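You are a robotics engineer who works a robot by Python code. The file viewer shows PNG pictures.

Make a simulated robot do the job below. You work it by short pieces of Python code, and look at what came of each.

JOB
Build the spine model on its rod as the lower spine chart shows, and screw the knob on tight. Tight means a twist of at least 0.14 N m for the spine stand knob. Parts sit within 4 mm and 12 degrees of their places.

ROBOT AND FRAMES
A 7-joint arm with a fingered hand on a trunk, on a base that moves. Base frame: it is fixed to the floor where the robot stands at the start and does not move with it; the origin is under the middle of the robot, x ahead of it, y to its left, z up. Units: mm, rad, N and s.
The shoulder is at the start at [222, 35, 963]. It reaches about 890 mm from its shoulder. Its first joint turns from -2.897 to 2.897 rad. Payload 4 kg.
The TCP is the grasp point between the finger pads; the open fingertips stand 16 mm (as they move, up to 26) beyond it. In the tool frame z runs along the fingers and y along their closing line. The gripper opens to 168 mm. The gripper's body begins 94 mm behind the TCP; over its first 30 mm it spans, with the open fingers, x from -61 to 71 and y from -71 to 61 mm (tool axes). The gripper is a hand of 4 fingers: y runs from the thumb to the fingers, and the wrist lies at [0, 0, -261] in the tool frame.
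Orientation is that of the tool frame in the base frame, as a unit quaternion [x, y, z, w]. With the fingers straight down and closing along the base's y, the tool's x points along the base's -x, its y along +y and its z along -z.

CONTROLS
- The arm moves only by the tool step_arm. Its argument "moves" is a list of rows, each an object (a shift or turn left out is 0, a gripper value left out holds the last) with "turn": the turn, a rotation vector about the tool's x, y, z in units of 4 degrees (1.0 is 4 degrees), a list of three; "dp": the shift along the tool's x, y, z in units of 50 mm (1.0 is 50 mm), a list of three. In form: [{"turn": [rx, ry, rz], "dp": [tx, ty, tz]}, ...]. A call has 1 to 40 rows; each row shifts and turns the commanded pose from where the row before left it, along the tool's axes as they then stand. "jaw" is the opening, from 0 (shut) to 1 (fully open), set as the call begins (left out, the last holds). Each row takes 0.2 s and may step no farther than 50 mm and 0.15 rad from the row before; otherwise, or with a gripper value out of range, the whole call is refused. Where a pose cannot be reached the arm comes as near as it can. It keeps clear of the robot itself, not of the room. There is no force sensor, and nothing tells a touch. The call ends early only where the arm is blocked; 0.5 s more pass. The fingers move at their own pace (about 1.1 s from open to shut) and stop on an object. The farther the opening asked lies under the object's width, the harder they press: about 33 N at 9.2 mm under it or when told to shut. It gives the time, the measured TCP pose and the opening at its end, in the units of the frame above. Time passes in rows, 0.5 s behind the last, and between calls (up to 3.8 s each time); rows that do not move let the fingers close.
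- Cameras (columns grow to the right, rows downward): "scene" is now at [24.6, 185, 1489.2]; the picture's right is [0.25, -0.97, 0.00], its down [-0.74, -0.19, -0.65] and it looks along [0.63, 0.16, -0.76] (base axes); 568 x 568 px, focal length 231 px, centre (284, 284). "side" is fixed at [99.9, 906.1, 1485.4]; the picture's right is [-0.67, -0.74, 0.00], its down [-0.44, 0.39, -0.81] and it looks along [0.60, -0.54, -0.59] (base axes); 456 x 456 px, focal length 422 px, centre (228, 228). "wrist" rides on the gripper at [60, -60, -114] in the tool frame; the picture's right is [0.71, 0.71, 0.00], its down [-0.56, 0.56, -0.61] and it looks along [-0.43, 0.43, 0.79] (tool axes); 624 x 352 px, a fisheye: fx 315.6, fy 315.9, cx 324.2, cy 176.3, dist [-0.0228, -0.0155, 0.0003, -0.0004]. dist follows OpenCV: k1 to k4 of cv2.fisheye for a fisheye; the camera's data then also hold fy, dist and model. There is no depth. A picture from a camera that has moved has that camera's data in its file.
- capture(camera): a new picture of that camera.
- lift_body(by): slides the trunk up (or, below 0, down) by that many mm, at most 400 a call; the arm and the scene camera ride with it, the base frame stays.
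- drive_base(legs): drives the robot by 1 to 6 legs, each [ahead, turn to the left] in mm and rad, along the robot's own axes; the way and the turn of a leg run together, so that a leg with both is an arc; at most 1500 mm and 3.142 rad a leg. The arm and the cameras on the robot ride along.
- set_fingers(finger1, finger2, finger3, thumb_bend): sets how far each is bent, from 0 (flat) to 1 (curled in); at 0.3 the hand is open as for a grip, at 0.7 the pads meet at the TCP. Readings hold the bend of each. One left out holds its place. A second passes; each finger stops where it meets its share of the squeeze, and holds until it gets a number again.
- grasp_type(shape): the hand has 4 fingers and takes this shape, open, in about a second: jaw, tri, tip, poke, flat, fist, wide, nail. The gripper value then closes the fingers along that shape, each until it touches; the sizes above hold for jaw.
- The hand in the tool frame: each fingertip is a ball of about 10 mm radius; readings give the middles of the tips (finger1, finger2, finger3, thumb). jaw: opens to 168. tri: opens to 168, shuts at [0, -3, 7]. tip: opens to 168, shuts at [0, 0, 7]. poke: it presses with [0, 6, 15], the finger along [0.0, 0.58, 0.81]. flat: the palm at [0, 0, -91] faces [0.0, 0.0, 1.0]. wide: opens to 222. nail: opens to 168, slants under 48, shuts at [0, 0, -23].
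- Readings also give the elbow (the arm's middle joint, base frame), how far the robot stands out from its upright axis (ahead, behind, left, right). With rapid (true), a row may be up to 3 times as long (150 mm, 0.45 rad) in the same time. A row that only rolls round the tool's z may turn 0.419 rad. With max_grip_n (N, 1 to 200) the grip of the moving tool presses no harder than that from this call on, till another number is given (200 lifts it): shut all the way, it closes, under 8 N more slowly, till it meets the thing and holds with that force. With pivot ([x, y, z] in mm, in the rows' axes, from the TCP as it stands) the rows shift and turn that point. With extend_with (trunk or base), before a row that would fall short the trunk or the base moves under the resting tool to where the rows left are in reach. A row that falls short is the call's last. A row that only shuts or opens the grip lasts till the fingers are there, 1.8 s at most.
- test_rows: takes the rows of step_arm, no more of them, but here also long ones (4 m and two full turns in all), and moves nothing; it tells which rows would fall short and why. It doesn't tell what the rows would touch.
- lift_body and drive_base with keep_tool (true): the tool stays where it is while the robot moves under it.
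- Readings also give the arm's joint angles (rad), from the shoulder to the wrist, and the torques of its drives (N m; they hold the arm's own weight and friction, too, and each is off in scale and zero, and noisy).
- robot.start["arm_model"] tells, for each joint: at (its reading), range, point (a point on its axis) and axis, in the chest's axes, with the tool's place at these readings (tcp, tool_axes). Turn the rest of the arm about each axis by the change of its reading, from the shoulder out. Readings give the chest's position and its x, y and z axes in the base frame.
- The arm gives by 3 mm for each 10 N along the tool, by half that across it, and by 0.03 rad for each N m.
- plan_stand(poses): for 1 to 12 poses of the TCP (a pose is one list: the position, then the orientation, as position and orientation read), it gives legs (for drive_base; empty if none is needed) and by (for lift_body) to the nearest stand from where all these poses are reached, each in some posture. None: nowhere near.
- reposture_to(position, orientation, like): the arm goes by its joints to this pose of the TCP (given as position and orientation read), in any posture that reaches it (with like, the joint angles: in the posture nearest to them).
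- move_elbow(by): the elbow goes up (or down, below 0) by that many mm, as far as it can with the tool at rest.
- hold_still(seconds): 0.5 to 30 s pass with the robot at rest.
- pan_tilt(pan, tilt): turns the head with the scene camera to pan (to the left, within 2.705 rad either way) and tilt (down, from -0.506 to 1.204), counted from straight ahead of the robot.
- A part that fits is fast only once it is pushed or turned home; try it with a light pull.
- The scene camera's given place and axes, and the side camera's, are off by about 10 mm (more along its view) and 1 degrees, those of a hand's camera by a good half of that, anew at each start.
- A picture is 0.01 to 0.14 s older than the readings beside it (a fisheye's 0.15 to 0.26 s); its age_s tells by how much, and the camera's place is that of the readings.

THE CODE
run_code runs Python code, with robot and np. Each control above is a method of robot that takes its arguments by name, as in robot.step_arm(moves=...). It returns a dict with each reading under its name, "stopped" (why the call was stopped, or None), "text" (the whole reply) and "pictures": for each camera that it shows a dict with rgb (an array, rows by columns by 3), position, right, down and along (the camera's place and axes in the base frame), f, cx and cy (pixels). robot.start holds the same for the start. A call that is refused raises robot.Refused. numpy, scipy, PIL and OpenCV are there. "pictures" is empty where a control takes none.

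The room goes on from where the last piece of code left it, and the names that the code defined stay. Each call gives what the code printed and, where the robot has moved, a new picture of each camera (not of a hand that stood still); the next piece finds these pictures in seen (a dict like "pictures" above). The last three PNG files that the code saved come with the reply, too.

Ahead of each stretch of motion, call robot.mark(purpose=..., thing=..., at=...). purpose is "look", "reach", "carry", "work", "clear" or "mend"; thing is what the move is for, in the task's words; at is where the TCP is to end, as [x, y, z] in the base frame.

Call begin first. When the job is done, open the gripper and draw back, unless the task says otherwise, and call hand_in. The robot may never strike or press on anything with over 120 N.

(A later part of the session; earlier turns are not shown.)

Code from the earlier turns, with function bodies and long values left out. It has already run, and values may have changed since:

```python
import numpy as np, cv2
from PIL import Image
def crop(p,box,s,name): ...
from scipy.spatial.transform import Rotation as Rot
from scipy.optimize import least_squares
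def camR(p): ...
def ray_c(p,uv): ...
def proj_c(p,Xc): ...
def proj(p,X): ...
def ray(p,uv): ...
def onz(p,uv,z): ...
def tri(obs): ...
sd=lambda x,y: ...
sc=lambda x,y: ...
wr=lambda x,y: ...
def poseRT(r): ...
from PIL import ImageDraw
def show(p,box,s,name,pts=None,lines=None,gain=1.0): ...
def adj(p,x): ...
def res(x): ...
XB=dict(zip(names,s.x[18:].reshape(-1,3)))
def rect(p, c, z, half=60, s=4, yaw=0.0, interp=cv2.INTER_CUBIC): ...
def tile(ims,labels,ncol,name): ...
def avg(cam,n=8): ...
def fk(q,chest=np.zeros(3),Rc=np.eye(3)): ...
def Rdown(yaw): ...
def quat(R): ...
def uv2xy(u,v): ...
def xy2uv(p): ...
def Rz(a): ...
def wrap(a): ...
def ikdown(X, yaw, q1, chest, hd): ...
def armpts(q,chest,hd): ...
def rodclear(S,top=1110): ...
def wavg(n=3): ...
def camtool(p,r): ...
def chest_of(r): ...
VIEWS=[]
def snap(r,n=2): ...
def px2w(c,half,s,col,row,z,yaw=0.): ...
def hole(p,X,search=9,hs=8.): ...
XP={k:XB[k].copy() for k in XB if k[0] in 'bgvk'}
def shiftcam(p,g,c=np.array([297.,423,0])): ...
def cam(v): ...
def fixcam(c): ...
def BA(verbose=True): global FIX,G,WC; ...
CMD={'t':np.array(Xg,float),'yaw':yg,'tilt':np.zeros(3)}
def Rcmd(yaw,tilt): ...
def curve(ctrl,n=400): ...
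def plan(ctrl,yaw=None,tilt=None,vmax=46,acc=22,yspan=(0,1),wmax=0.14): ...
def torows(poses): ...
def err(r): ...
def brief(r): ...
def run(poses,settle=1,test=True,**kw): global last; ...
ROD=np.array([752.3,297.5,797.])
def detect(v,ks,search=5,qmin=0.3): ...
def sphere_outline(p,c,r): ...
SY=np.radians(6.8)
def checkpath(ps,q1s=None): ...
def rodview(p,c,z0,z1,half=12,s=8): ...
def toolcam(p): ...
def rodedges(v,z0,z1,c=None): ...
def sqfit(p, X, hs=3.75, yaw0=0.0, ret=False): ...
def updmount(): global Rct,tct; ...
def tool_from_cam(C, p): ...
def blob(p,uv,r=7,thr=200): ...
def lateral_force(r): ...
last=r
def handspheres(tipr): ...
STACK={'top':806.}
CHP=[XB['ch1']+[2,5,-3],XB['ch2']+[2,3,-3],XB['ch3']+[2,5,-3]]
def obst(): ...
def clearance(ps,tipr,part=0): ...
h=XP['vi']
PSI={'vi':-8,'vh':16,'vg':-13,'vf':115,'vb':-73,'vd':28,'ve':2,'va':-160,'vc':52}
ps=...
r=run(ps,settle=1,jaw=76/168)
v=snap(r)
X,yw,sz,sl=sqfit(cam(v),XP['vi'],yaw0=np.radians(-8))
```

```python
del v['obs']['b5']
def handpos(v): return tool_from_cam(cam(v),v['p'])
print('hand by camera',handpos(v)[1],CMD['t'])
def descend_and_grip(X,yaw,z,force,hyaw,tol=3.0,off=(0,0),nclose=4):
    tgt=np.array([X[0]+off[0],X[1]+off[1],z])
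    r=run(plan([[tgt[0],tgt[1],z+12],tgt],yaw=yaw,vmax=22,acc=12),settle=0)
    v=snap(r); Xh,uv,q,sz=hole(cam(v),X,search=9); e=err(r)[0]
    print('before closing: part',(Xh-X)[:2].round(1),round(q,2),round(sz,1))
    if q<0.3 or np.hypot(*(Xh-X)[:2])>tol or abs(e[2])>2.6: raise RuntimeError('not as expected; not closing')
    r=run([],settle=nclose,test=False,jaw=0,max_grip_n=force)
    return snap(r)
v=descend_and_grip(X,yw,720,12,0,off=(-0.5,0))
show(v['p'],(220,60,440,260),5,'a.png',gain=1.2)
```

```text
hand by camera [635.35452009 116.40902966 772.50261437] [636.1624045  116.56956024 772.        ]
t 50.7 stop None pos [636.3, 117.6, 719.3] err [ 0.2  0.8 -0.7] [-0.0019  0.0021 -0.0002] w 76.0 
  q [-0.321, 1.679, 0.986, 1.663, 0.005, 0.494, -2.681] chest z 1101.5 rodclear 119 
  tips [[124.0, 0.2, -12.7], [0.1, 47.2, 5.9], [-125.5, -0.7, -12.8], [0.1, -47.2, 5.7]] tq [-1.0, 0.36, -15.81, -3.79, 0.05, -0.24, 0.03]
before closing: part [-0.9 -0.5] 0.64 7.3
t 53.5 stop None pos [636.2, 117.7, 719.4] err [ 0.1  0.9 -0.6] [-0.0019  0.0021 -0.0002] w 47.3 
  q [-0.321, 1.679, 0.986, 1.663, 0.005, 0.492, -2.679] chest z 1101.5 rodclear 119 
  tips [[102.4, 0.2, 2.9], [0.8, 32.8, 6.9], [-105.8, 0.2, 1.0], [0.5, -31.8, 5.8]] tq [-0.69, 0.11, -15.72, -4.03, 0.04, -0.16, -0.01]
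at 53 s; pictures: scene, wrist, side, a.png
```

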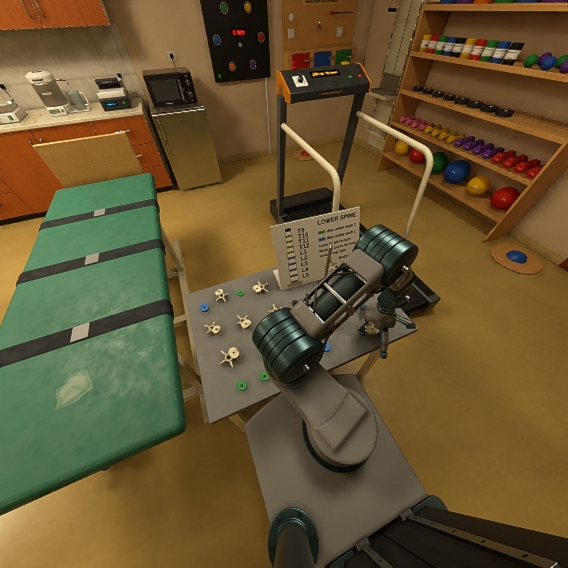

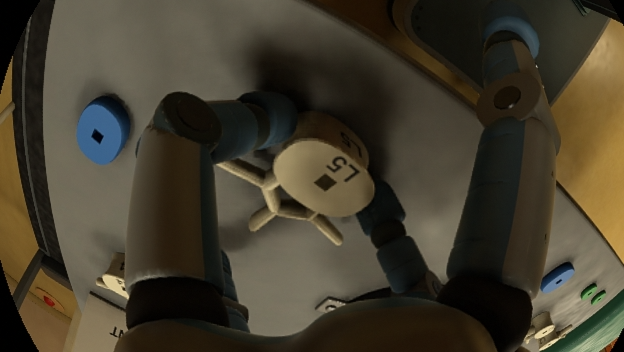

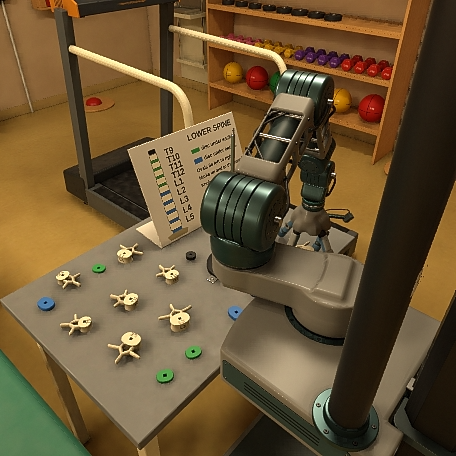

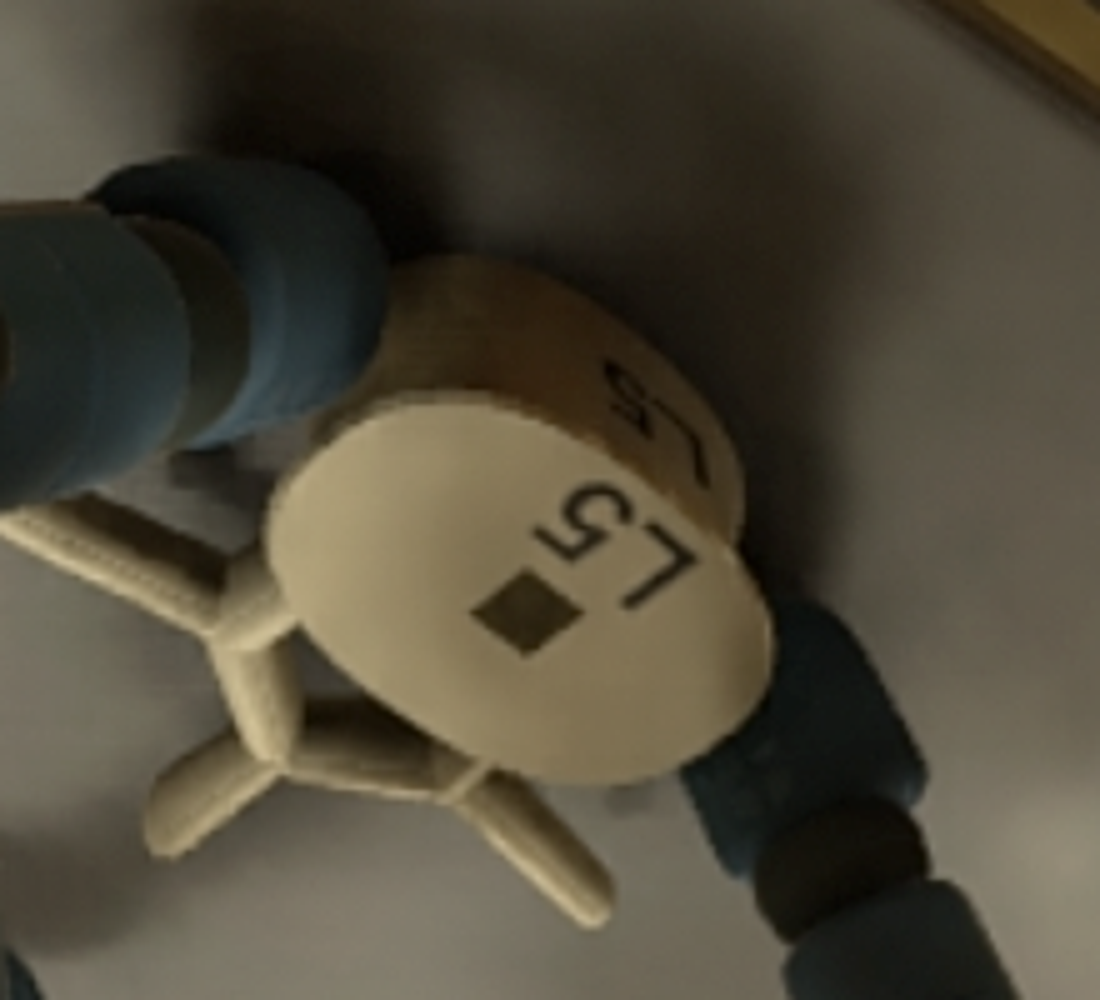

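```python
TC=toolcam(v['p']); zt=XP['vi'][2]-720
H0,yw0,sz,sl=sqfit(TC,hole(TC,np.array([0,0,zt]))[0]); print('in hand',H0.round(2),np.degrees(yw0).round(1),sz)
robot.mark(purpose='carry',thing='vertebra L5',at=[752,297,1050])
hov=ROD[:2]-(Rz(SY-yw0)@H0)[:2]
ps=plan([[636,117,900],[640,130,1140],[700,215,1215],[*hov,1215],[*hov,1190]],yaw=SY-yw0,yspan=(0.1,0.9))
print(len(ps),clearance(ps,(105,33,105,33),part=1))
r=run(ps,settle=2)
v=snap(r,3); TC=toolcam(v['p'])
H,yw,sz,sl=sqfit(TC,hole(TC,np.array([0,0,zt]))[0]); print('in hand',H.round(2),np.degrees(yw).round(1),sz,sl)
show(v['p'],(230,0,420,260),5,'a.png',proj(cam(v),XP['tip']),gain=1.2)
```

```text
in hand [2.69 0.81 5.21] 0.2 (np.float64(7.508995934510466), np.float64(7.5288925632313495))
16 [105, 104, 109, 117, 136, 140, 137, 132, 126, 116, 107, 98, 91, 80, 64, 56]
t 57.4 stop None pos [751.2, 295.9, 1191.5] err [ 1.8 -0.3  1.5] [ 0.      0.     -0.0028] w 47.1 
  q [-0.323, 1.133, 0.035, 1.351, 0.003, 1.758, -2.377] chest z 1102.8 rodclear 222 
  tips [[97.2, 0.0, 5.3], [0.8, 32.8, 6.9], [-97.6, 0.1, 4.7], [0.5, -31.8, 5.8]] tq [-1.05, 0.33, -9.26, -6.16, 0.06, -0.19, -0.05]
in hand [3.49 0.75 5.21] -0.5 (np.float64(7.393578308631804), np.float64(7.451434808779355)) [-0.01   0.001  0.028 -0.019]
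at 57 s; pictures: scene, wrist, side, a.png
```

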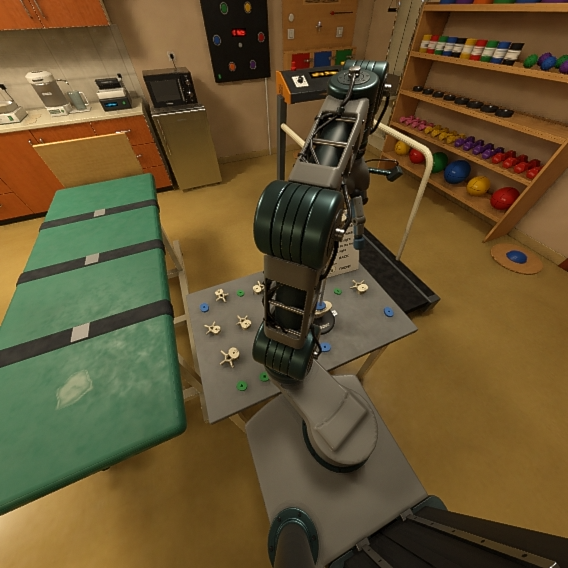

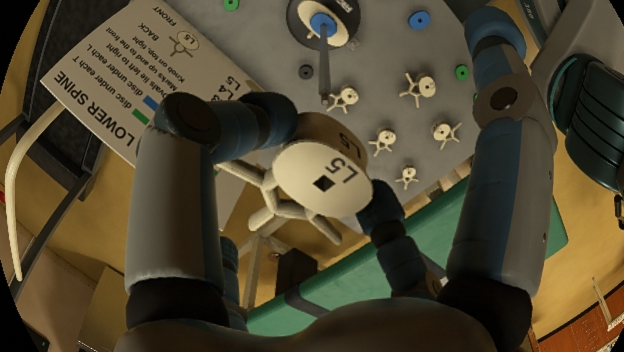

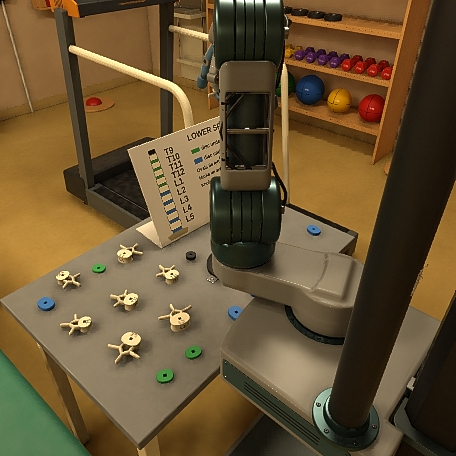

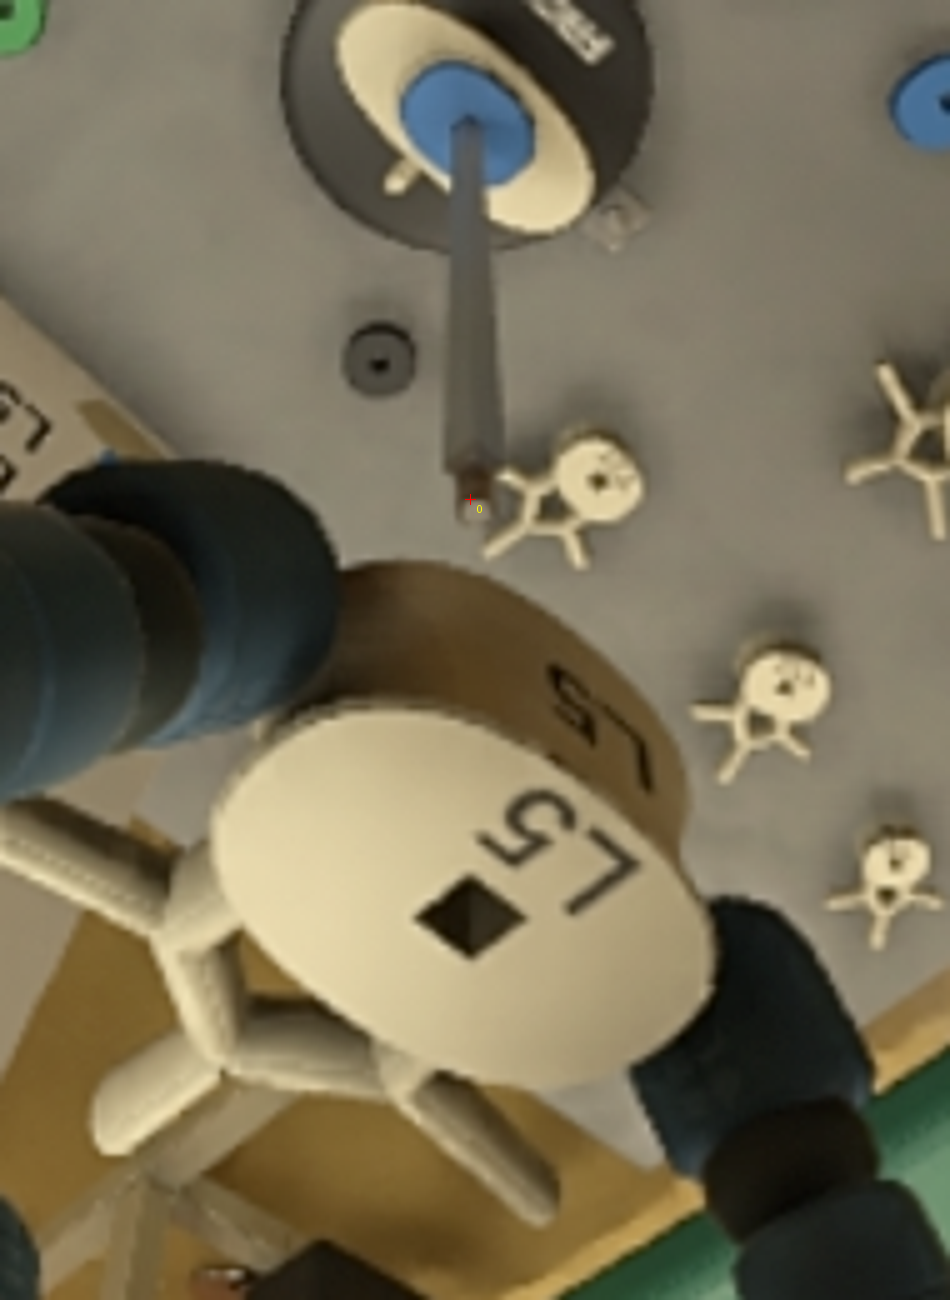

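```python
detect(v,['knob','ve','vd','vc','vg','vf','b2','g3'])
v['rodline']=[rodedges(v,z0,z1)[0] for z0,z1 in ((900,960),(1020,1070))]
BA(['tip']); print(proj(cam(v),XP['tip']))
def rodmodel(C):
    L=[]; th=np.linspace(0,2*np.pi,25); c=XP['tip']
    L.append(proj(C,np.c_[c[0]+2.15*np.cos(th),c[1]+2.15*np.sin(th),0*th+c[2]]))
    return L
show(v['p'],(308,82,342,112),30,'a.png',proj(cam(v),XP['tip']),rodmodel(cam(v)),gain=1.3)
```

```text
knob [0.9 1.2] 0.58 5.9 | ve [0.7 1.1] 0.56 6.8 | vd [0.8 0.2] 0.49 6.7 | vc [1.5 0.8] 0.43 6.9 | vg [0.5 0.7] 0.66 6.7 | vf [0.4 0.7] 0.62 6.8 | b2 [0.4 1.1] 0.58 7.1 | g3 [0.3 0.8] 0.67 6.9 | 
cost 32.4 n 347 WC [-0.0005  0.0008  0.0086 -1.4879  0.2621 -5.3458] sd [0.0011 0.0013 0.0016 0.4708 0.7097 0.8469] G [-0.3376  0.0686 -0.0002]
tip [ 751.8  297.5 1107. ] [0.4 0.5 1. ]
[-0.0008, -0.0001, -0.0004, -0.0512, 0.1738, -0.2366] {'vi': [-0.0, -0.1], 'g4': [0.0, 0.2]}
[0.0005, 0.0002, 0.0, -0.0882, -0.1545, 0.0342] {'knob': [-0.0, -0.1], 've': [-0.0, -0.0], 'vd': [0.1, 0.1], 'vc': [0.2, -0.1], 'vg': [0.0, 0.1], 'vf': [-0.1, 0.0], 'b2': [-0.1, -0.0], 'g3': [-0.1, 0.0]}
[[323.94507828 100.76124758]]
at 57 s; pictures: a.png
```

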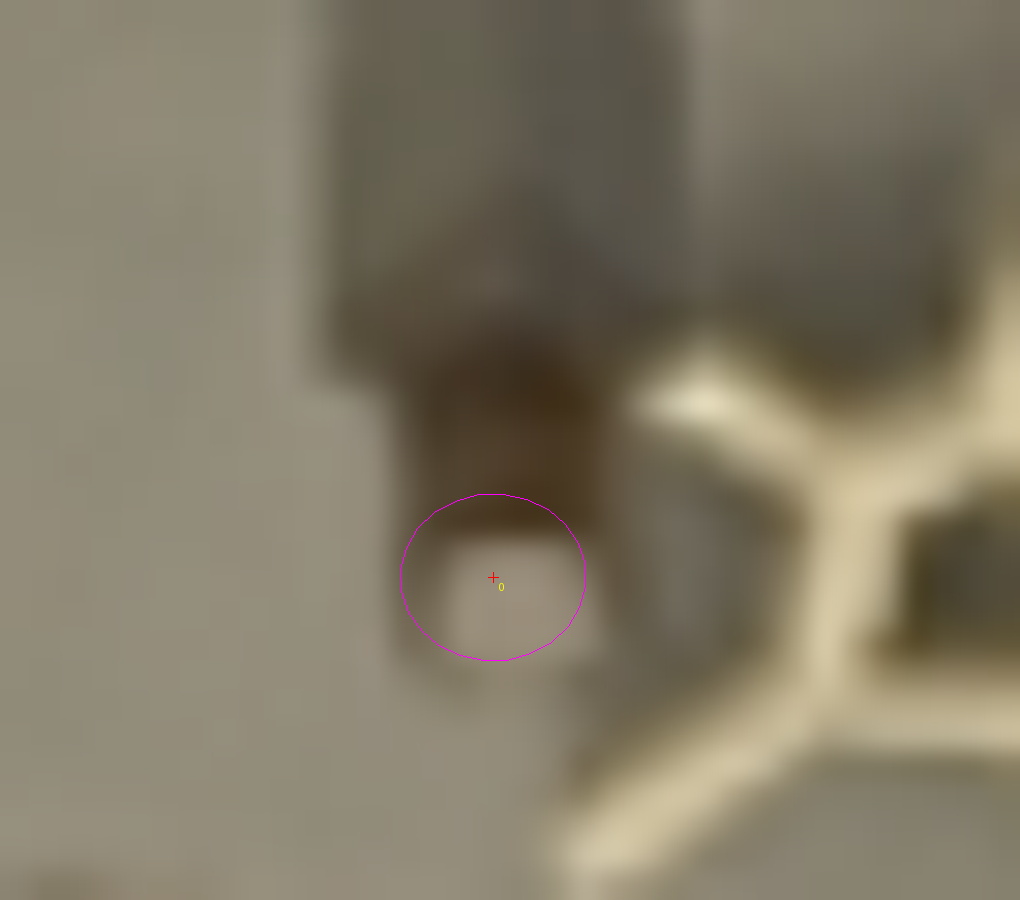

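```python
v['obs']['tip']=np.array([308+515/30-.5,82+605/30-.5]); BA(['tip']); updmount(); ROD[:2]=XP['tip'][:2]
def vforce(r):
    # upward force on the hand from the shoulder drive, against a fitted gravity load
    ch,hd=chest_of(r); pts,axs,tcp,Rt=fk(r['joint angles'],ch,Rz(hd)); d=pts[5]-pts[2]; hh=np.hypot(*d[:2]); u=d[:2]/hh
    f=np.array([(pts[3]-pts[2])[:2]@u,(pts[5]-pts[3])[:2]@u,100]); return f,r['joint torques'][2],hh
GD=[([-0.869,1.292,0.559,1.672,-0.007,0.911,0.274],-14.26),([-0.552,1.19,0.965,1.473,-0.002,0.707,0.094],-16.53),([-0.52,1.141,1.101,1.414,0,0.627,0.063],-16.86),([-0.634,1.253,0.044,1.421,-0.007,1.676,0.173],-8.75),([-0.482,1.319,0.119,1.285,-0.002,1.738,-0.051],-10.01),([-0.564,1.403,0.12,1.503,0.002,1.517,-0.065],-10.33),([-0.625,1.47,0.178,1.723,0,1.239,-0.068],-10.77),([-0.326,1.682,0.831,1.723,0.005,0.586,-2.67],-15.29),([-0.321,1.679,0.986,1.663,0.005,0.494,-2.681],-15.81),([-0.323,1.133,0.035,1.351,0.003,1.758,-2.377],-9.26)]
A=np.array([vforce(dict(last,**{'joint angles':q}))[0] for q,_ in GD]); GC=np.linalg.lstsq(A,[b for _,b in GD],rcond=None)[0]; print(GC,(A@GC-[b for _,b in GD]).round(2))
def fz(r): f,tq,hh=vforce(r); return round((tq-f@GC)/hh*1000,1)
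Z0=np.zeros(3)
def line_up(v,H,yw,dh=(0,0)):
    Rw,tw=handpos(v); ny=SY-yw
    Hb=H+[dh[0],dh[1],0]
    tgt=CMD['t'][:2]+XP['tip'][:2]-(tw+Rz(ny-CMD['yaw'])@Rw@Hb)[:2]
    print('hand cam-cmd',(tw-CMD['t']).round(1),'shift',(tgt-CMD['t'][:2]).round(1),'yaw',np.degrees(ny).round(1))
    return tgt,ny
def thread(tgt,ny,H,thick,eng=7):
    zc=XP['tip'][2]+thick-H[2]   # TCP height at first touch
    ps=plan([[*tgt,zc+25],[*tgt,zc+4]],yaw=ny,vmax=24,acc=14)+[(np.array([*tgt,zc+d]),ny,Z0) for d in (1,-2,-4.5,-eng)]
    r=run(ps,settle=0); v=snap(r); TC=toolcam(v['p']); Xh,uv,q,sz=hole(TC,H,search=4)
    F=lateral_force(r); print('ENGAGED? hole shift',(Xh-H)[:2].round(1),round(q,2),'side',F,'up',fz(r))
    return v,(Xh-H)[:2],F,fz(r),zc
tgt,ny=line_up(v,H,yw,dh=(-0.6,0))
v,sh,F,up,zc=thread(tgt,ny,H,25)
show(v['p'],(230,60,420,260),5,'a.png',gain=1.2)
```

```text
cost 33.4 n 349 WC [-0.0008  0.0011  0.0085 -1.5555  0.0069 -5.4852] sd [0.001  0.0013 0.0016 0.4137 0.6514 0.8396] G [-0.378   0.0816 -0.0002]
tip [ 751.8  297.8 1107.2] [0.3 0.4 1. ]
[-0.0009, -0.0, -0.0004, 0.0148, 0.2304, -0.2103] {'vi': [-0.0, -0.1], 'g4': [0.0, 0.2]}
[0.0003, 0.0005, 0.0004, -0.2434, -0.3128, 0.0248] {'knob': [-0.0, -0.1], 've': [-0.0, -0.0], 'vd': [0.1, 0.1], 'vc': [0.2, -0.1], 'vg': [0.0, 0.1], 'vf': [-0.1, 0.0], 'b2': [-0.1, 0.0], 'g3': [-0.1, 0.0], 'tip': [-0.2, -0.1]}
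[-0.04595553 -0.01893822 -0.01681558] [ 0.08 -0.03 -0.05 -0.44  0.02  0.11 -0.02  0.02  0.    0.3 ]
hand cam-cmd [0.5 0.5 0.8] shift [-0.9  0.1] yaw 7.3
t 59.6 stop None pos [745.9, 296.0, 1125.4] err [-2.6 -0.3  5.4] [ 0.0003 -0.004   0.0002] w 48.4 
  q [-0.384, 1.227, 0.009, 1.613, -0.035, 1.518, -2.389] chest z 1101.8 rodclear 155 
  tips [[97.2, 0.0, 5.3], [-0.5, 33.5, 5.4], [-97.6, 0.1, 4.7], [0.5, -31.8, 5.8]] tq [-1.38, -0.31, -4.77, -3.22, -0.23, -1.07, 0.0]
ENGAGED? hole shift [-1.9  0.1] 0.83 side [-4.3  0.4] up 12.6
at 60 s; pictures: scene, wrist, side, a.png
```

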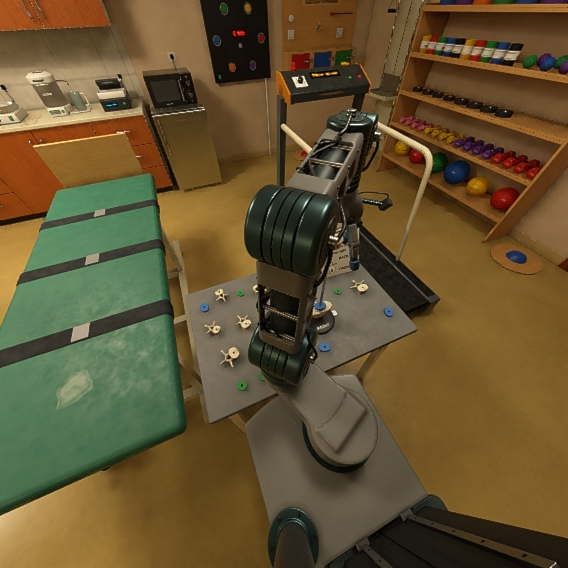

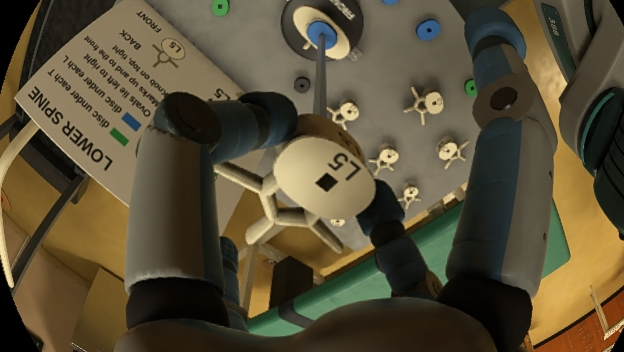

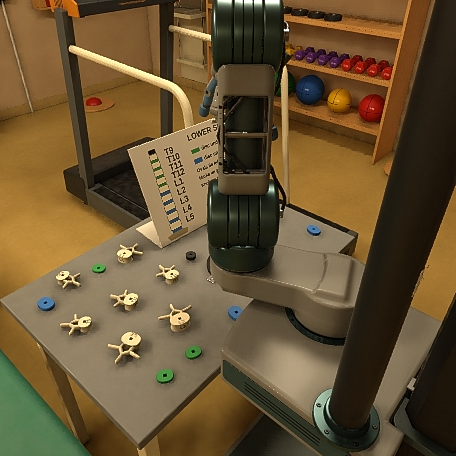

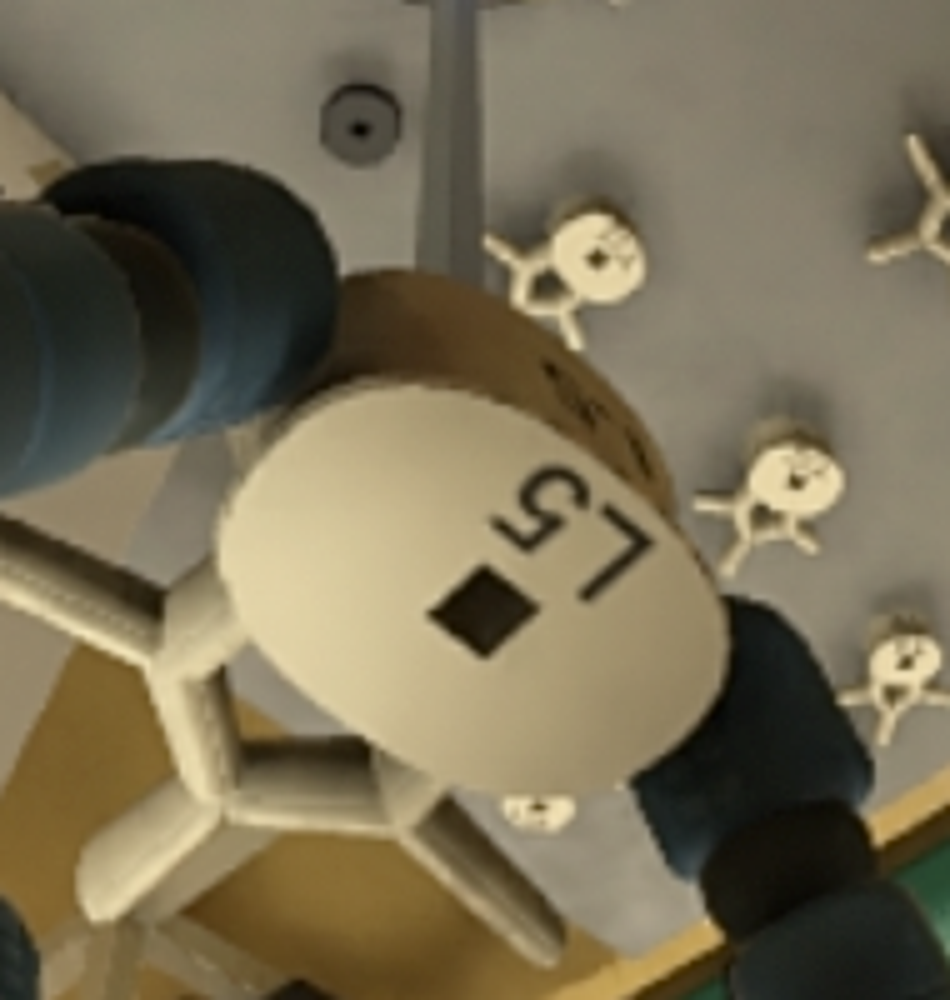

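```python
n=len(VIEWS); print(n)
for i in range(n-5,n):
    vv=VIEWS[i]; TC=toolcam(vv['p']); z=zt if i>n-5 else XP['vi'][2]-772
    Xh=hole(TC,np.array([0,0,z]))[0]; a=sqfit(TC,Xh); print(i,vv['r']['position'],a[0].round(2),np.degrees(a[1]).round(1),np.round(a[2],2),a[3],'given cam in tool',camtool(vv['p'],vv['r'])[0].round(1))
ims=[np.array(show(VIEWS[i]['p'],(205,90,395,260),4,None,gain=1.3)) for i in range(n-4,n)]
tile(ims,['open','closed','hover','blocked'],2,'a.png')
```

```text
20
15 [638.9, 115.9, 772.5] [  0.63   0.39 -47.18] 0.4 [7.46 7.56] [ 0.     0.024 -0.009 -0.015] given cam in tool [  64.6  -60.5 -112.8]
16 [636.3, 117.6, 719.3] [ 0.36 -1.34  5.21] 0.2 [7.44 7.42] [-0.02   0.031 -0.019  0.008] given cam in tool [  61.5  -61.  -113.9]
17 [636.2, 117.7, 719.4] [2.11 0.43 5.21] 0.3 [7.52 7.54] [ 0.022  0.001 -0.015 -0.008] given cam in tool [  61.6  -60.9 -113.8]
18 [751.2, 295.9, 1191.5] [2.91 0.37 5.21] -0.5 [7.4  7.46] [-0.01   0.001  0.028 -0.019] given cam in tool [  61.9  -59.7 -112.7]
19 [745.9, 296.0, 1125.4] [1.57 0.8  5.21] 1.9 [8.14 7.6 ] [-0.05   0.044 -0.036  0.042] given cam in tool [  61.3  -59.7 -113.4]
at 60 s; pictures: a.png
```

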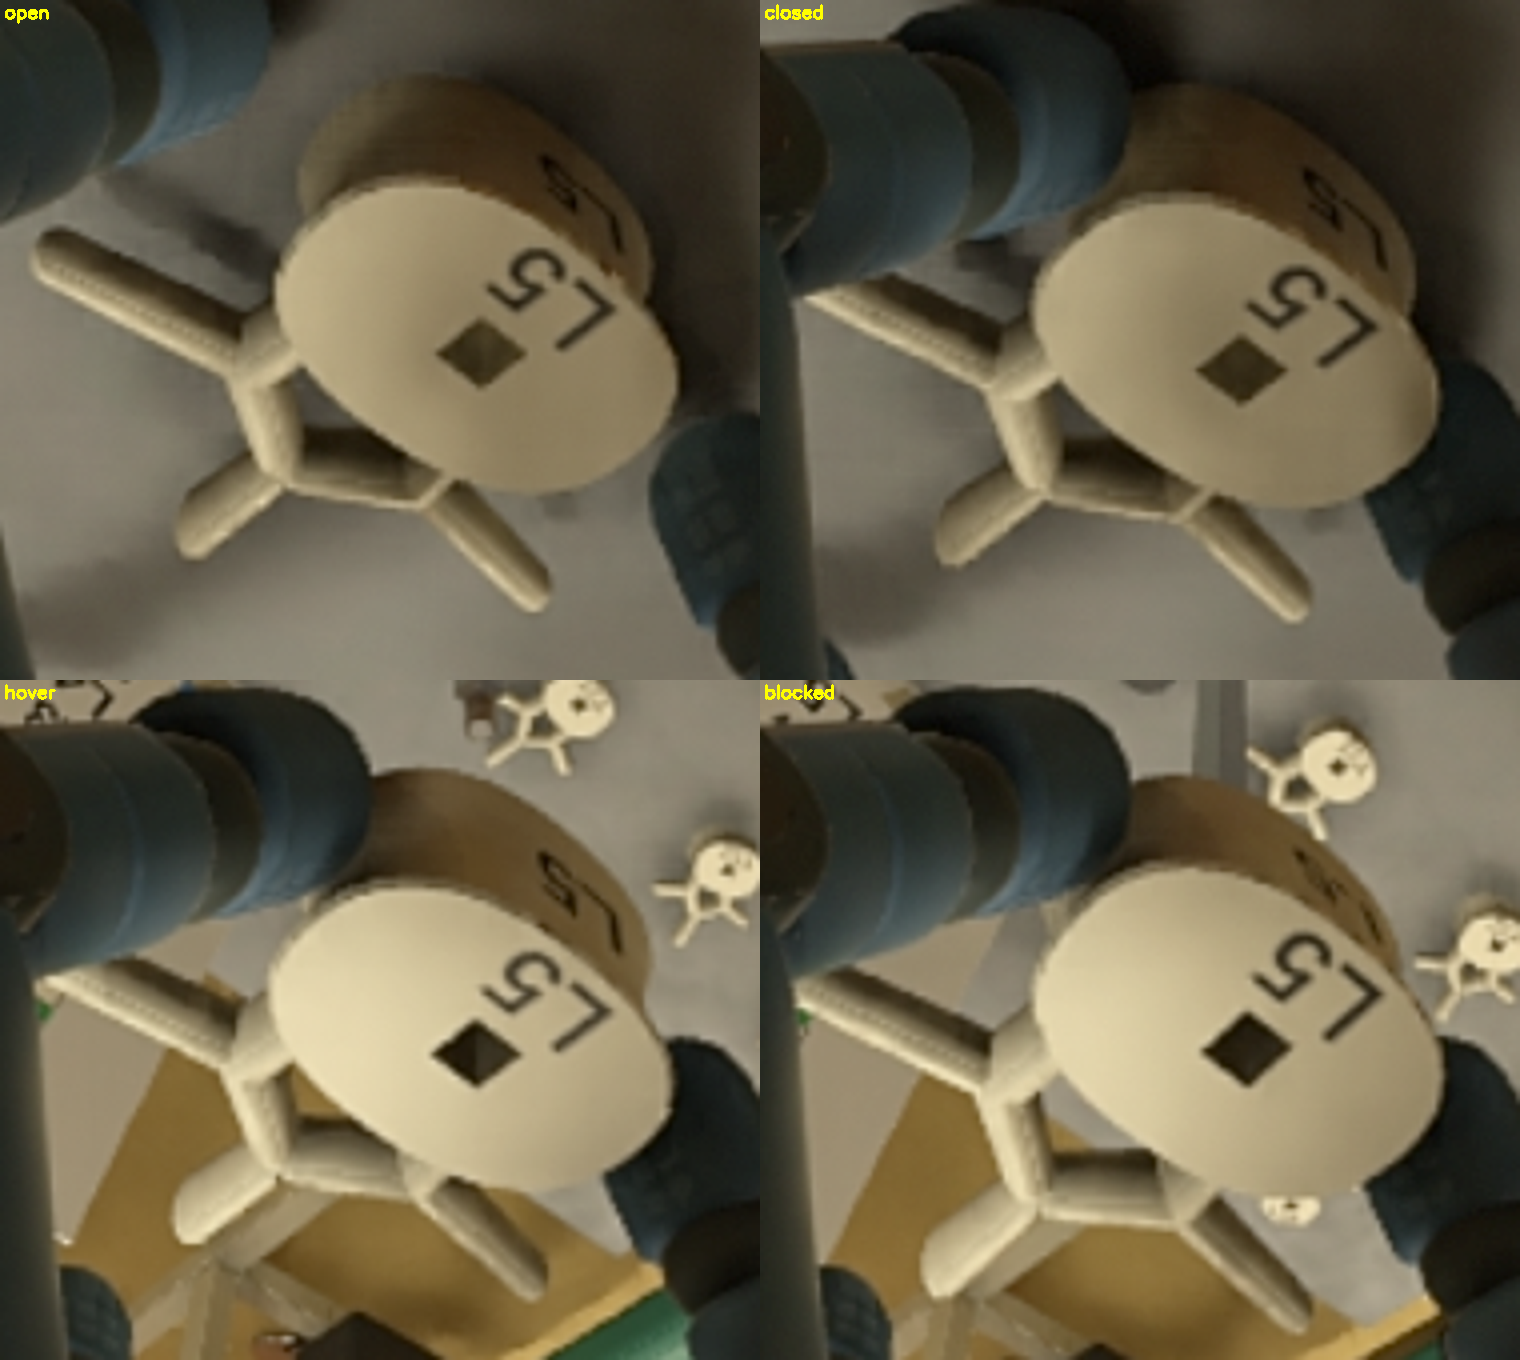

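```python
from scipy.ndimage import map_coordinates, gaussian_filter
def samp(img,uv): return map_coordinates(img,[uv[...,1],uv[...,0]],order=3,mode='nearest')
def lin(p): return (p['rgb']/255.)**1.0
def outline_from(C,X,yaw,a0,b0):
    # top-face outline r(theta), left-right symmetric, from a view of the part lying flat
    g=lin(C).mean(2); th=np.radians(np.arange(0,360,4.)); K=[0,1,2,3,4,6]
    r0=1/((np.abs(np.cos(th))/a0)**2.3+(np.abs(np.sin(th))/b0)**2.3)**(1/2.3); B=np.stack([np.cos(k*th) for k in K],1)
    for rng in (3.0,1.5,1.0):
        d=np.arange(-rng,rng+.01,.05); rr=r0[:,None]+d
        Pn=np.stack([X[0]+rr*np.cos(th+yaw)[:,None],X[1]+rr*np.sin(th+yaw)[:,None],0*rr+X[2]],-1)
        pr=samp(g,proj(C,Pn.reshape(-1,3)).reshape(*rr.shape,2)); gr=-np.gradient(pr,axis=1); i=gr.argmax(1); re=r0+d[i]; w=np.clip(gr.max(1)/np.median(gr.max(1)),0,1)*(i>0)*(i<len(d)-1)
        s=least_squares(lambda c:(B@c-re)*w,np.linalg.lstsq(B,r0,rcond=None)[0],loss='cauchy',f_scale=0.2); r0=B@s.x
    th2=np.radians(np.arange(0,360,3.)); r=np.stack([np.cos(k*th2) for k in K],1)@s.x
    print('outline back %.1f front %.1f half-width %.1f, med res %.2f'%(r[0],r[60],r[30],np.median(abs(B@s.x-re))))
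    return np.c_[r*np.cos(th2),r*np.sin(th2)]
def partfit(C,out,h,x0,draw=None,rngs=(5,3,2,1.5),bottom=True,skip=None):
    # pose x = [top-hole centre (3), rotation vector (3)] in C's frame
    I=lin(C); g=I.mean(2); tn=np.roll(out,-1,0)-np.roll(out,1,0); nr=np.c_[tn[:,1],-tn[:,0]]; nr/=np.linalg.norm(nr,axis=1)[:,None]
    M=[np.c_[out,0*out[:,0]]]; N=[np.c_[nr,0*nr[:,0]]]; T=[np.ones(len(out))]
    for k in range(4):
        Rk=Rz(k*np.pi/2); M.append(np.array([Rk@[3.75,t,0] for t in np.linspace(-2.5,2.5,5)])); N.append(np.tile(Rk@[1,0,0],(5,1))); T.append(-np.ones(5))
    x=np.array(x0,float)
    if bottom:
        cd=Rot.from_rotvec(x[3:]).inv().apply(C['position']-x[:3])[:2]; m=nr@(cd/np.linalg.norm(cd))>0.55
        M.append(np.c_[out[m],0*out[m,0]-h]); N.append(np.c_[nr[m],0*nr[m,0]]); T.append(np.zeros(m.sum()))
    M=np.vstack(M); N=np.vstack(N); T=np.concatenate(T)
    pj=lambda x,M:proj(C,Rot.from_rotvec(x[3:]).apply(M)+x[:3])
    for rng in rngs:
        u=pj(x,M); tg=pj(x,M+0.1*np.c_[-N[:,1],N[:,0],N[:,2]])-u; n2=np.c_[tg[:,1],-tg[:,0]]; n2/=np.linalg.norm(n2,axis=1)[:,None]; n2*=np.sign(((pj(x,M+0.1*N)-u)*n2).sum(1))[:,None]
        d=np.arange(-rng,rng+.01,.1); Q=u[:,None]+d[None,:,None]*n2[:,None]
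        pr=np.stack([samp(I[...,c],Q) for c in range(3)],-1); dp=np.gradient(pr,axis=1)
        gr=np.where(T[:,None]==0,np.linalg.norm(dp,axis=2)/1.7,-dp.mean(2)*T[:,None])
        i=gr.argmax(1); e=u+d[i][:,None]*n2; w=np.clip(gr.max(1)/0.008,0,1)*(i>0)*(i<len(d)-1)
        if skip is not None: w=w*skip(M,T)
        s=least_squares(lambda x:((pj(x,M)-e)*n2).sum(1)*w,x,loss='cauchy',f_scale=0.3 if rng<2.5 else 1.0,x_scale=[1,1,1,.02,.02,.02]); x=s.x
    R=Rot.from_rotvec(x[3:]).as_matrix(); bot=x[:3]-h*R[:,2]; ok=w>0.3
    print('top',x[:3].round(2),'bottom',bot.round(2),'rot deg',np.degrees(x[3:]).round(1),'med res',np.median(abs(s.fun[ok])).round(2),'n',ok.sum(),'bottom res',np.median(s.fun[ok&(T==0)]).round(2) if (ok&(T==0)).any() else None)
    if draw:
        box=(240,90,410,250); im=show(C,box,6,None,gain=1.3); dr=ImageDraw.Draw(im)
        for q in pj(x,M): a,b=(q[0]+.5-box[0])*6,(q[1]+.5-box[1])*6; dr.ellipse([a-1.5,b-1.5,a+1.5,b+1.5],fill=(255,0,0))
        im.save(draw)
    return x,R,bot
vv=VIEWS[15]; X,ywt,_,_=sqfit(cam(vv),XP['vi'],yaw0=np.radians(-8))
OUT={'vi':outline_from(cam(vv),X,ywt,17.5,25.3)}
print('table view',XP['vi']); partfit(cam(vv),OUT['vi'],25,[*X,0,0,ywt])
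for i,x0 in ((16,[.4,-1.3,5.2,0,0,0]),(17,[2.1,.4,5.2,0,0,0]),(18,[2.9,.4,5.2,0,0,0]),(19,[1.5,.8,5.2,0,-.12,0])):
    x,R,bot=partfit(toolcam(VIEWS[i]['p']),OUT['vi'],25,x0,draw={18:'a.png',19:'b.png'}.get(i))
```

```text
outline back 17.6 front 17.5 half-width 25.7, med res 0.19
table view [635.99563199 116.79515317 724.81863885]
top [635.5  116.3  726.12] bottom [634.96 115.66 701.13] rot deg [-1.5  1.1 -7.9] med res 0.18 n 159 bottom res -0.0
top [ 0.82 -0.91  4.43] bottom [  0.29  -1.36 -20.56] rot deg [-1.   1.2 -0.5] med res 0.21 n 151 bottom res 0.0
top [ 1.04 -0.58  7.13] bottom [  0.05  -1.2  -17.84] rot deg [-1.4  2.3 -0.7] med res 0.22 n 154 bottom res 0.01
top [ 1.94 -0.63  7.  ] bottom [  0.6   -1.27 -17.95] rot deg [-1.5  3.  -1.2] med res 0.2 n 165 bottom res -0.0
top [-0.03 -0.89  8.06] bottom [  2.6   -1.47 -16.8 ] rot deg [-1.3 -6.  -1. ] med res 0.21 n 151 bottom res 0.03
at 60 s; pictures: a.png, b.png
```

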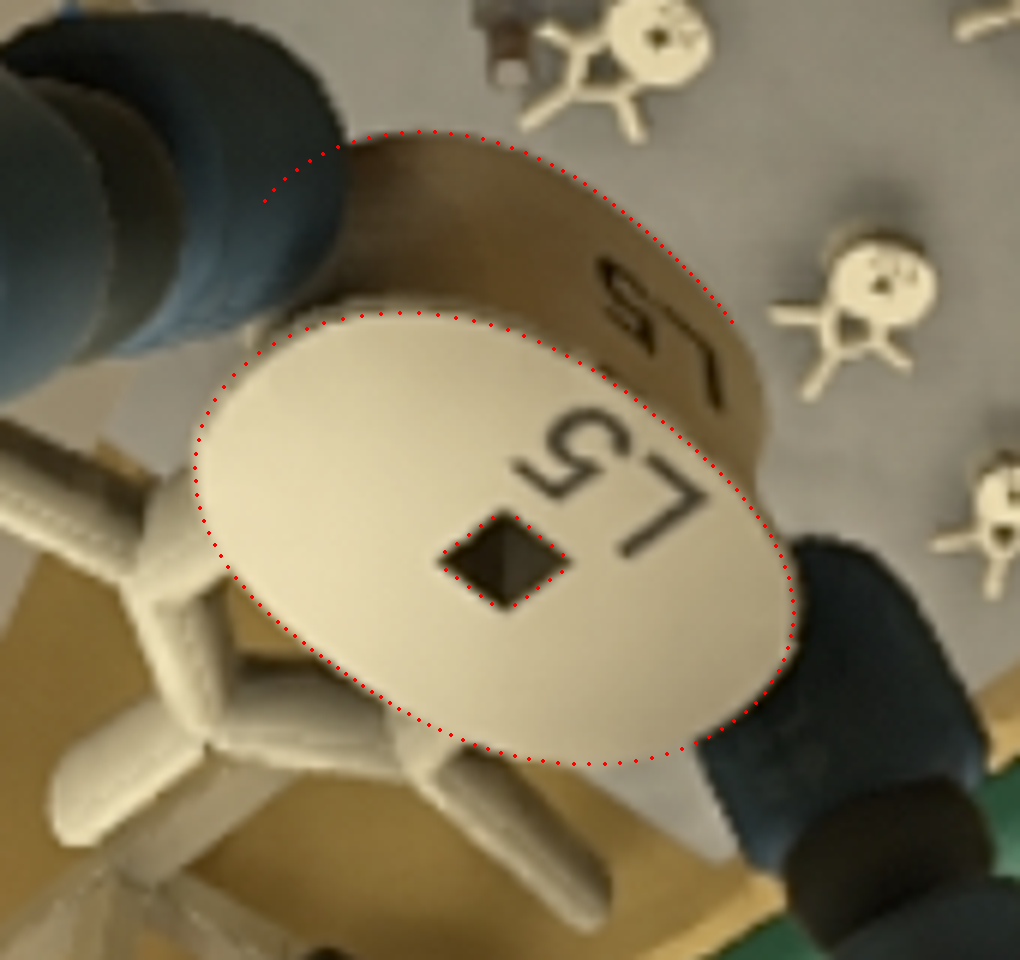

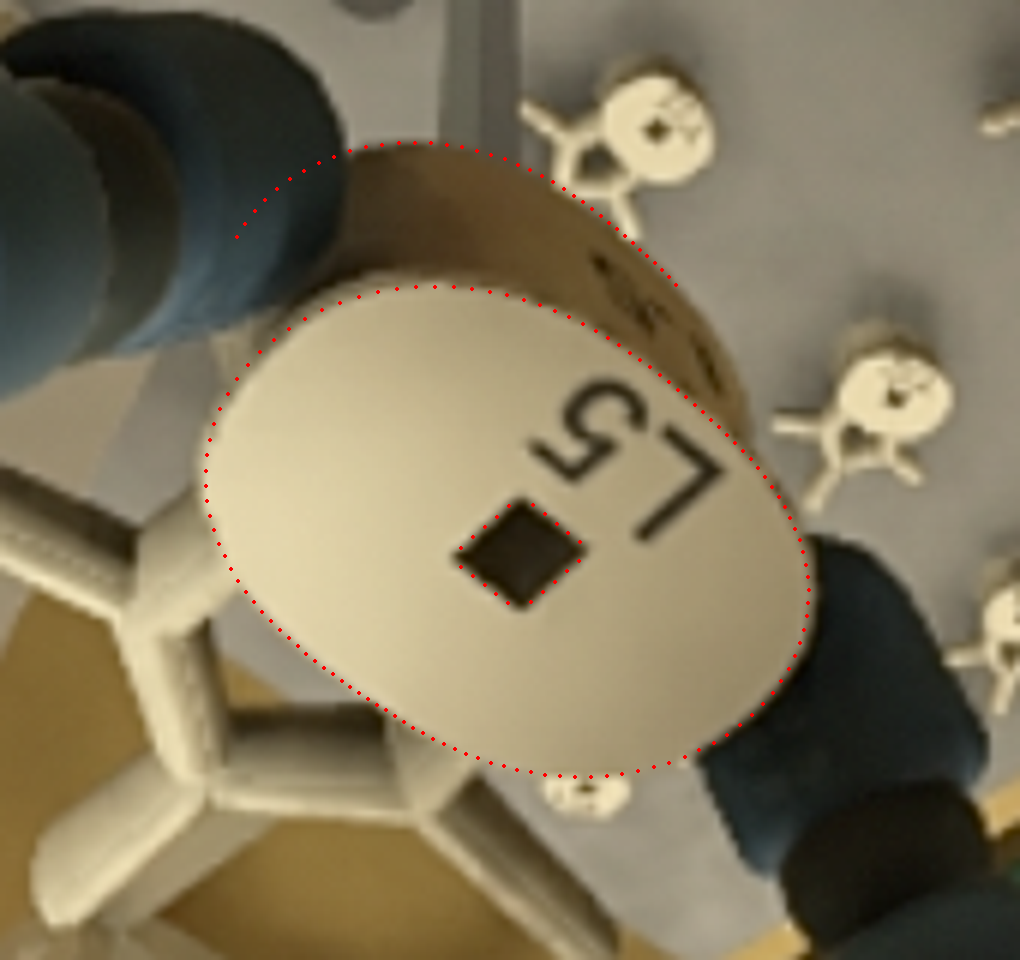

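```python
vv=VIEWS[15]
for h in (24,25,26,27,28): partfit(cam(vv),OUT['vi'],h,[*X,0,0,ywt])
partfit(cam(vv),OUT['vi'],25,[*X,0,0,ywt],bottom=False)
v=VIEWS[19]
detect(v,['knob','ve','vd','vc','vg','vf','b2','g3','g4'])
v['rodline']=[rodedges(v,z0,z1)[0] for z0,z1 in ((900,960),(1000,1040))]
BA(['tip']); updmount()
for i in (18,19):
    Rw,tw=handpos(VIEWS[i]); print(i,'hand',tw.round(1),'tip in hand',(Rw.T@(XP['tip']-tw)).round(2),'rot err',np.degrees(Rot.from_matrix(Rw@Rz(CMD['yaw']).T).as_rotvec()).round(2))
    partfit(toolcam(VIEWS[i]['p']),OUT['vi'],25,[1,0,6,0,0.03 if i==18 else -.1,0],bottom=False)
print(CMD)
```

```text
top [635.32 116.16 726.58] bottom [634.57 115.42 702.6 ] rot deg [-1.9  1.6 -8.4] med res 0.17 n 160 bottom res -0.01
top [635.5  116.3  726.12] bottom [634.96 115.66 701.13] rot deg [-1.5  1.1 -7.9] med res 0.18 n 159 bottom res -0.0
top [635.69 116.44 725.64] bottom [635.33 115.99 699.64] rot deg [-1.1  0.7 -7.3] med res 0.16 n 160 bottom res 0.03
top [635.89 116.6  725.11] bottom [635.78 116.25 698.11] rot deg [-0.8  0.2 -6.9] med res 0.15 n 162 bottom res 0.04
top [636.02 116.69 724.77] bottom [636.15 116.51 696.77] rot deg [-0.4 -0.3 -6.3] med res 0.18 n 161 bottom res 0.07
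top [635.54 116.33 726.02] bottom [635.07 115.75 701.03] rot deg [-1.4  1.  -7.7] med res 0.18 n 134 bottom res None
knob [0.2 0.8] 0.63 5.9 | ve [0.3 0.3] 0.6 6.8 | vd [-0.   1.1] 0.55 6.8 | vc [0.6 1.4] 0.56 7.5 | vg [0.1 0.4] 0.64 6.9 | vf [-0.   0.4] 0.51 6.9 | b2 [0.1 0.8] 0.67 6.8 | g3 [0.4 0.3] 0.65 6.9 | g4 [0.3 1.5] 0.58 7.4 | 
cost 35.0 n 375 WC [-0.0005  0.0011  0.0085 -1.5632  0.0656 -5.577 ] sd [0.001  0.0013 0.0016 0.3791 0.6422 0.8243] G [-0.327   0.1518 -0.0001]
tip [ 751.8  297.9 1107.3] [0.3 0.3 1. ]
[0.0001, 0.0004, 0.0003, -0.2085, -0.2745, 0.061] {'knob': [0.0, -0.0], 've': [-0.1, -0.0], 'vd': [0.2, 0.1], 'vc': [0.1, -0.1], 'vg': [-0.0, 0.0], 'vf': [-0.1, -0.0], 'b2': [-0.1, 0.1], 'g3': [-0.2, 0.0], 'tip': [-0.2, -0.1]}
[0.0007, -0.0003, 0.0002, -0.1076, -0.0772, -0.2335] {'knob': [-0.0, -0.0], 've': [0.1, 0.1], 'vd': [-0.1, -0.0], 'vc': [0.1, -0.2], 'vg': [0.0, 0.1], 'vf': [0.0, 0.1], 'b2': [-0.1, -0.0], 'g3': [0.1, 0.0], 'g4': [-0.2, -0.2]}
18 hand [ 750.   296.7 1190.8] tip in hand [  1.85   0.84 -83.6 ] rot err [ 0.08 -0.01 -0.96]
top [3.22 0.81 4.61] bottom [  2.81   0.48 -20.38] rot deg [-0.8  0.9 -0. ] med res 0.22 n 132 bottom res None
19 hand [ 745.1  296.7 1125.7] tip in hand [  6.72   0.35 -18.45] rot err [-0.04 -0.24  0.06]
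top [-0.55 -1.39  9.02] bottom [  1.58  -2.18 -15.87] rot deg [-1.7 -4.9 -1.7] med res 0.2 n 126 bottom res None
{'t': array([ 748.48984211,  296.27100808, 1119.97506742]), 'yaw': np.float64(0.12786359983567838), 'tilt': array([0., 0., 0.])}
at 60 s; pictures: none, as the robot has not moved
```

```python
for i in (16,):
    for h in (25,26,27,28): partfit(toolcam(VIEWS[i]['p']),OUT['vi'],h,[.4,-1.3,5.2,0,0,0])
robot.mark(purpose='mend',thing='vertebra L5',at=[748,296,1134])
r=run(plan([[CMD['t'][0],CMD['t'][1],1133]],vmax=8,acc=8),settle=1)
v=snap(r,3)
detect(v,['knob','ve','vd','vg','vf','b2','g3','g4'])
v['rodline']=[rodedges(v,z0,z1)[0] for z0,z1 in ((900,960),(1000,1040))]
BA(['tip']); updmount()
Rw,tw=handpos(v); print('hand',tw.round(1),'tip in hand',(Rw.T@(XP['tip']-tw)).round(2))
x,Rp,bot=partfit(toolcam(v['p']),OUT['vi'],27,[0.5,0,6,0,-.1,0],draw='a.png')
partfit(toolcam(VIEWS[18]['p']),OUT['vi'],27,[2,0,6,0,.03,0]);
```

```text
top [ 0.77 -0.89  4.49] bottom [  0.22  -1.36 -20.5 ] rot deg [-1.1  1.3 -0.7] med res 0.21 n 150 bottom res 0.01
top [ 1.2  -0.42  3.67] bottom [  0.91  -0.82 -22.32] rot deg [-0.9  0.6 -0.5] med res 0.19 n 153 bottom res -0.0
top [ 1.51 -0.02  3.02] bottom [  1.52  -0.26 -23.98] rot deg [-0.5 -0.   0. ] med res 0.18 n 147 bottom res -0.01
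top [1.85 0.37 2.37] bottom [  2.15   0.25 -25.63] rot deg [-0.2 -0.6  0.3] med res 0.18 n 151 bottom res 0.02
t 60.5 stop None pos [749.1, 297.5, 1133.5] err [0.6 1.2 0.5] [0.0019 0.0021 0.0022] w 47.9 
  q [-0.374, 1.206, 0.01, 1.583, -0.026, 1.55, -2.388] chest z 1102.5 rodclear 164 
  tips [[97.2, 0.0, 5.3], [-0.5, 33.5, 5.4], [-97.6, 0.1, 4.7], [0.5, -31.8, 5.8]] tq [-0.49, -0.14, -8.94, -6.87, 0.09, -0.06, -0.02]
knob [1.8 0.5] 0.58 6.4 | ve [1.3 0.4] 0.65 6.7 | vd [0.8 1.1] 0.54 7.0 | vg [0.9 0.5] 0.7 6.8 | vf [0.8 0.8] 0.55 6.9 | b2 [0.5 0.2] 0.66 7.1 | g3 [0.6 0.4] 0.66 6.8 | g4 [ 1.8 -0.6] 0.58 7.2 | 
cost 40.4 n 399 WC [-0.0005  0.0012  0.0088 -1.5046 -0.0194 -5.6105] sd [0.001  0.0012 0.0016 0.3625 0.6382 0.8176] G [-0.3598  0.1113 -0.0001]
tip [ 751.8  297.9 1107.2] [0.3 0.3 1. ]
[0.0005, -0.0003, 0.0, -0.1381, -0.0097, -0.3084] {'knob': [-0.1, 0.0], 've': [0.1, 0.1], 'vd': [-0.1, -0.0], 'vc': [0.1, -0.2], 'vg': [0.0, 0.1], 'vf': [0.0, 0.1], 'b2': [-0.1, -0.1], 'g3': [0.1, 0.0], 'g4': [-0.3, -0.2]}
[0.0009, 0.0005, 0.0006, 0.1274, -0.3758, 0.3045] {'knob': [0.2, -0.2], 've': [0.1, -0.0], 'vd': [-0.1, -0.1], 'vg': [0.0, -0.0], 'vf': [-0.0, -0.0], 'b2': [-0.1, 0.1], 'g3': [-0.0, 0.0], 'g4': [0.4, 0.0]}
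hand [ 747.3  296.4 1131.9] tip in hand [  4.68   0.89 -24.68]
top [ 1.   -0.22  6.76] bottom [  3.57  -0.52 -20.12] rot deg [-0.6 -5.5 -0. ] med res 0.22 n 151 bottom res -0.01
top [2.57 0.25 5.42] bottom [  1.74   0.03 -21.57] rot deg [-0.5  1.8  0.3] med res 0.19 n 166 bottom res 0.01
at 61 s; pictures: scene, wrist, side, a.png
```

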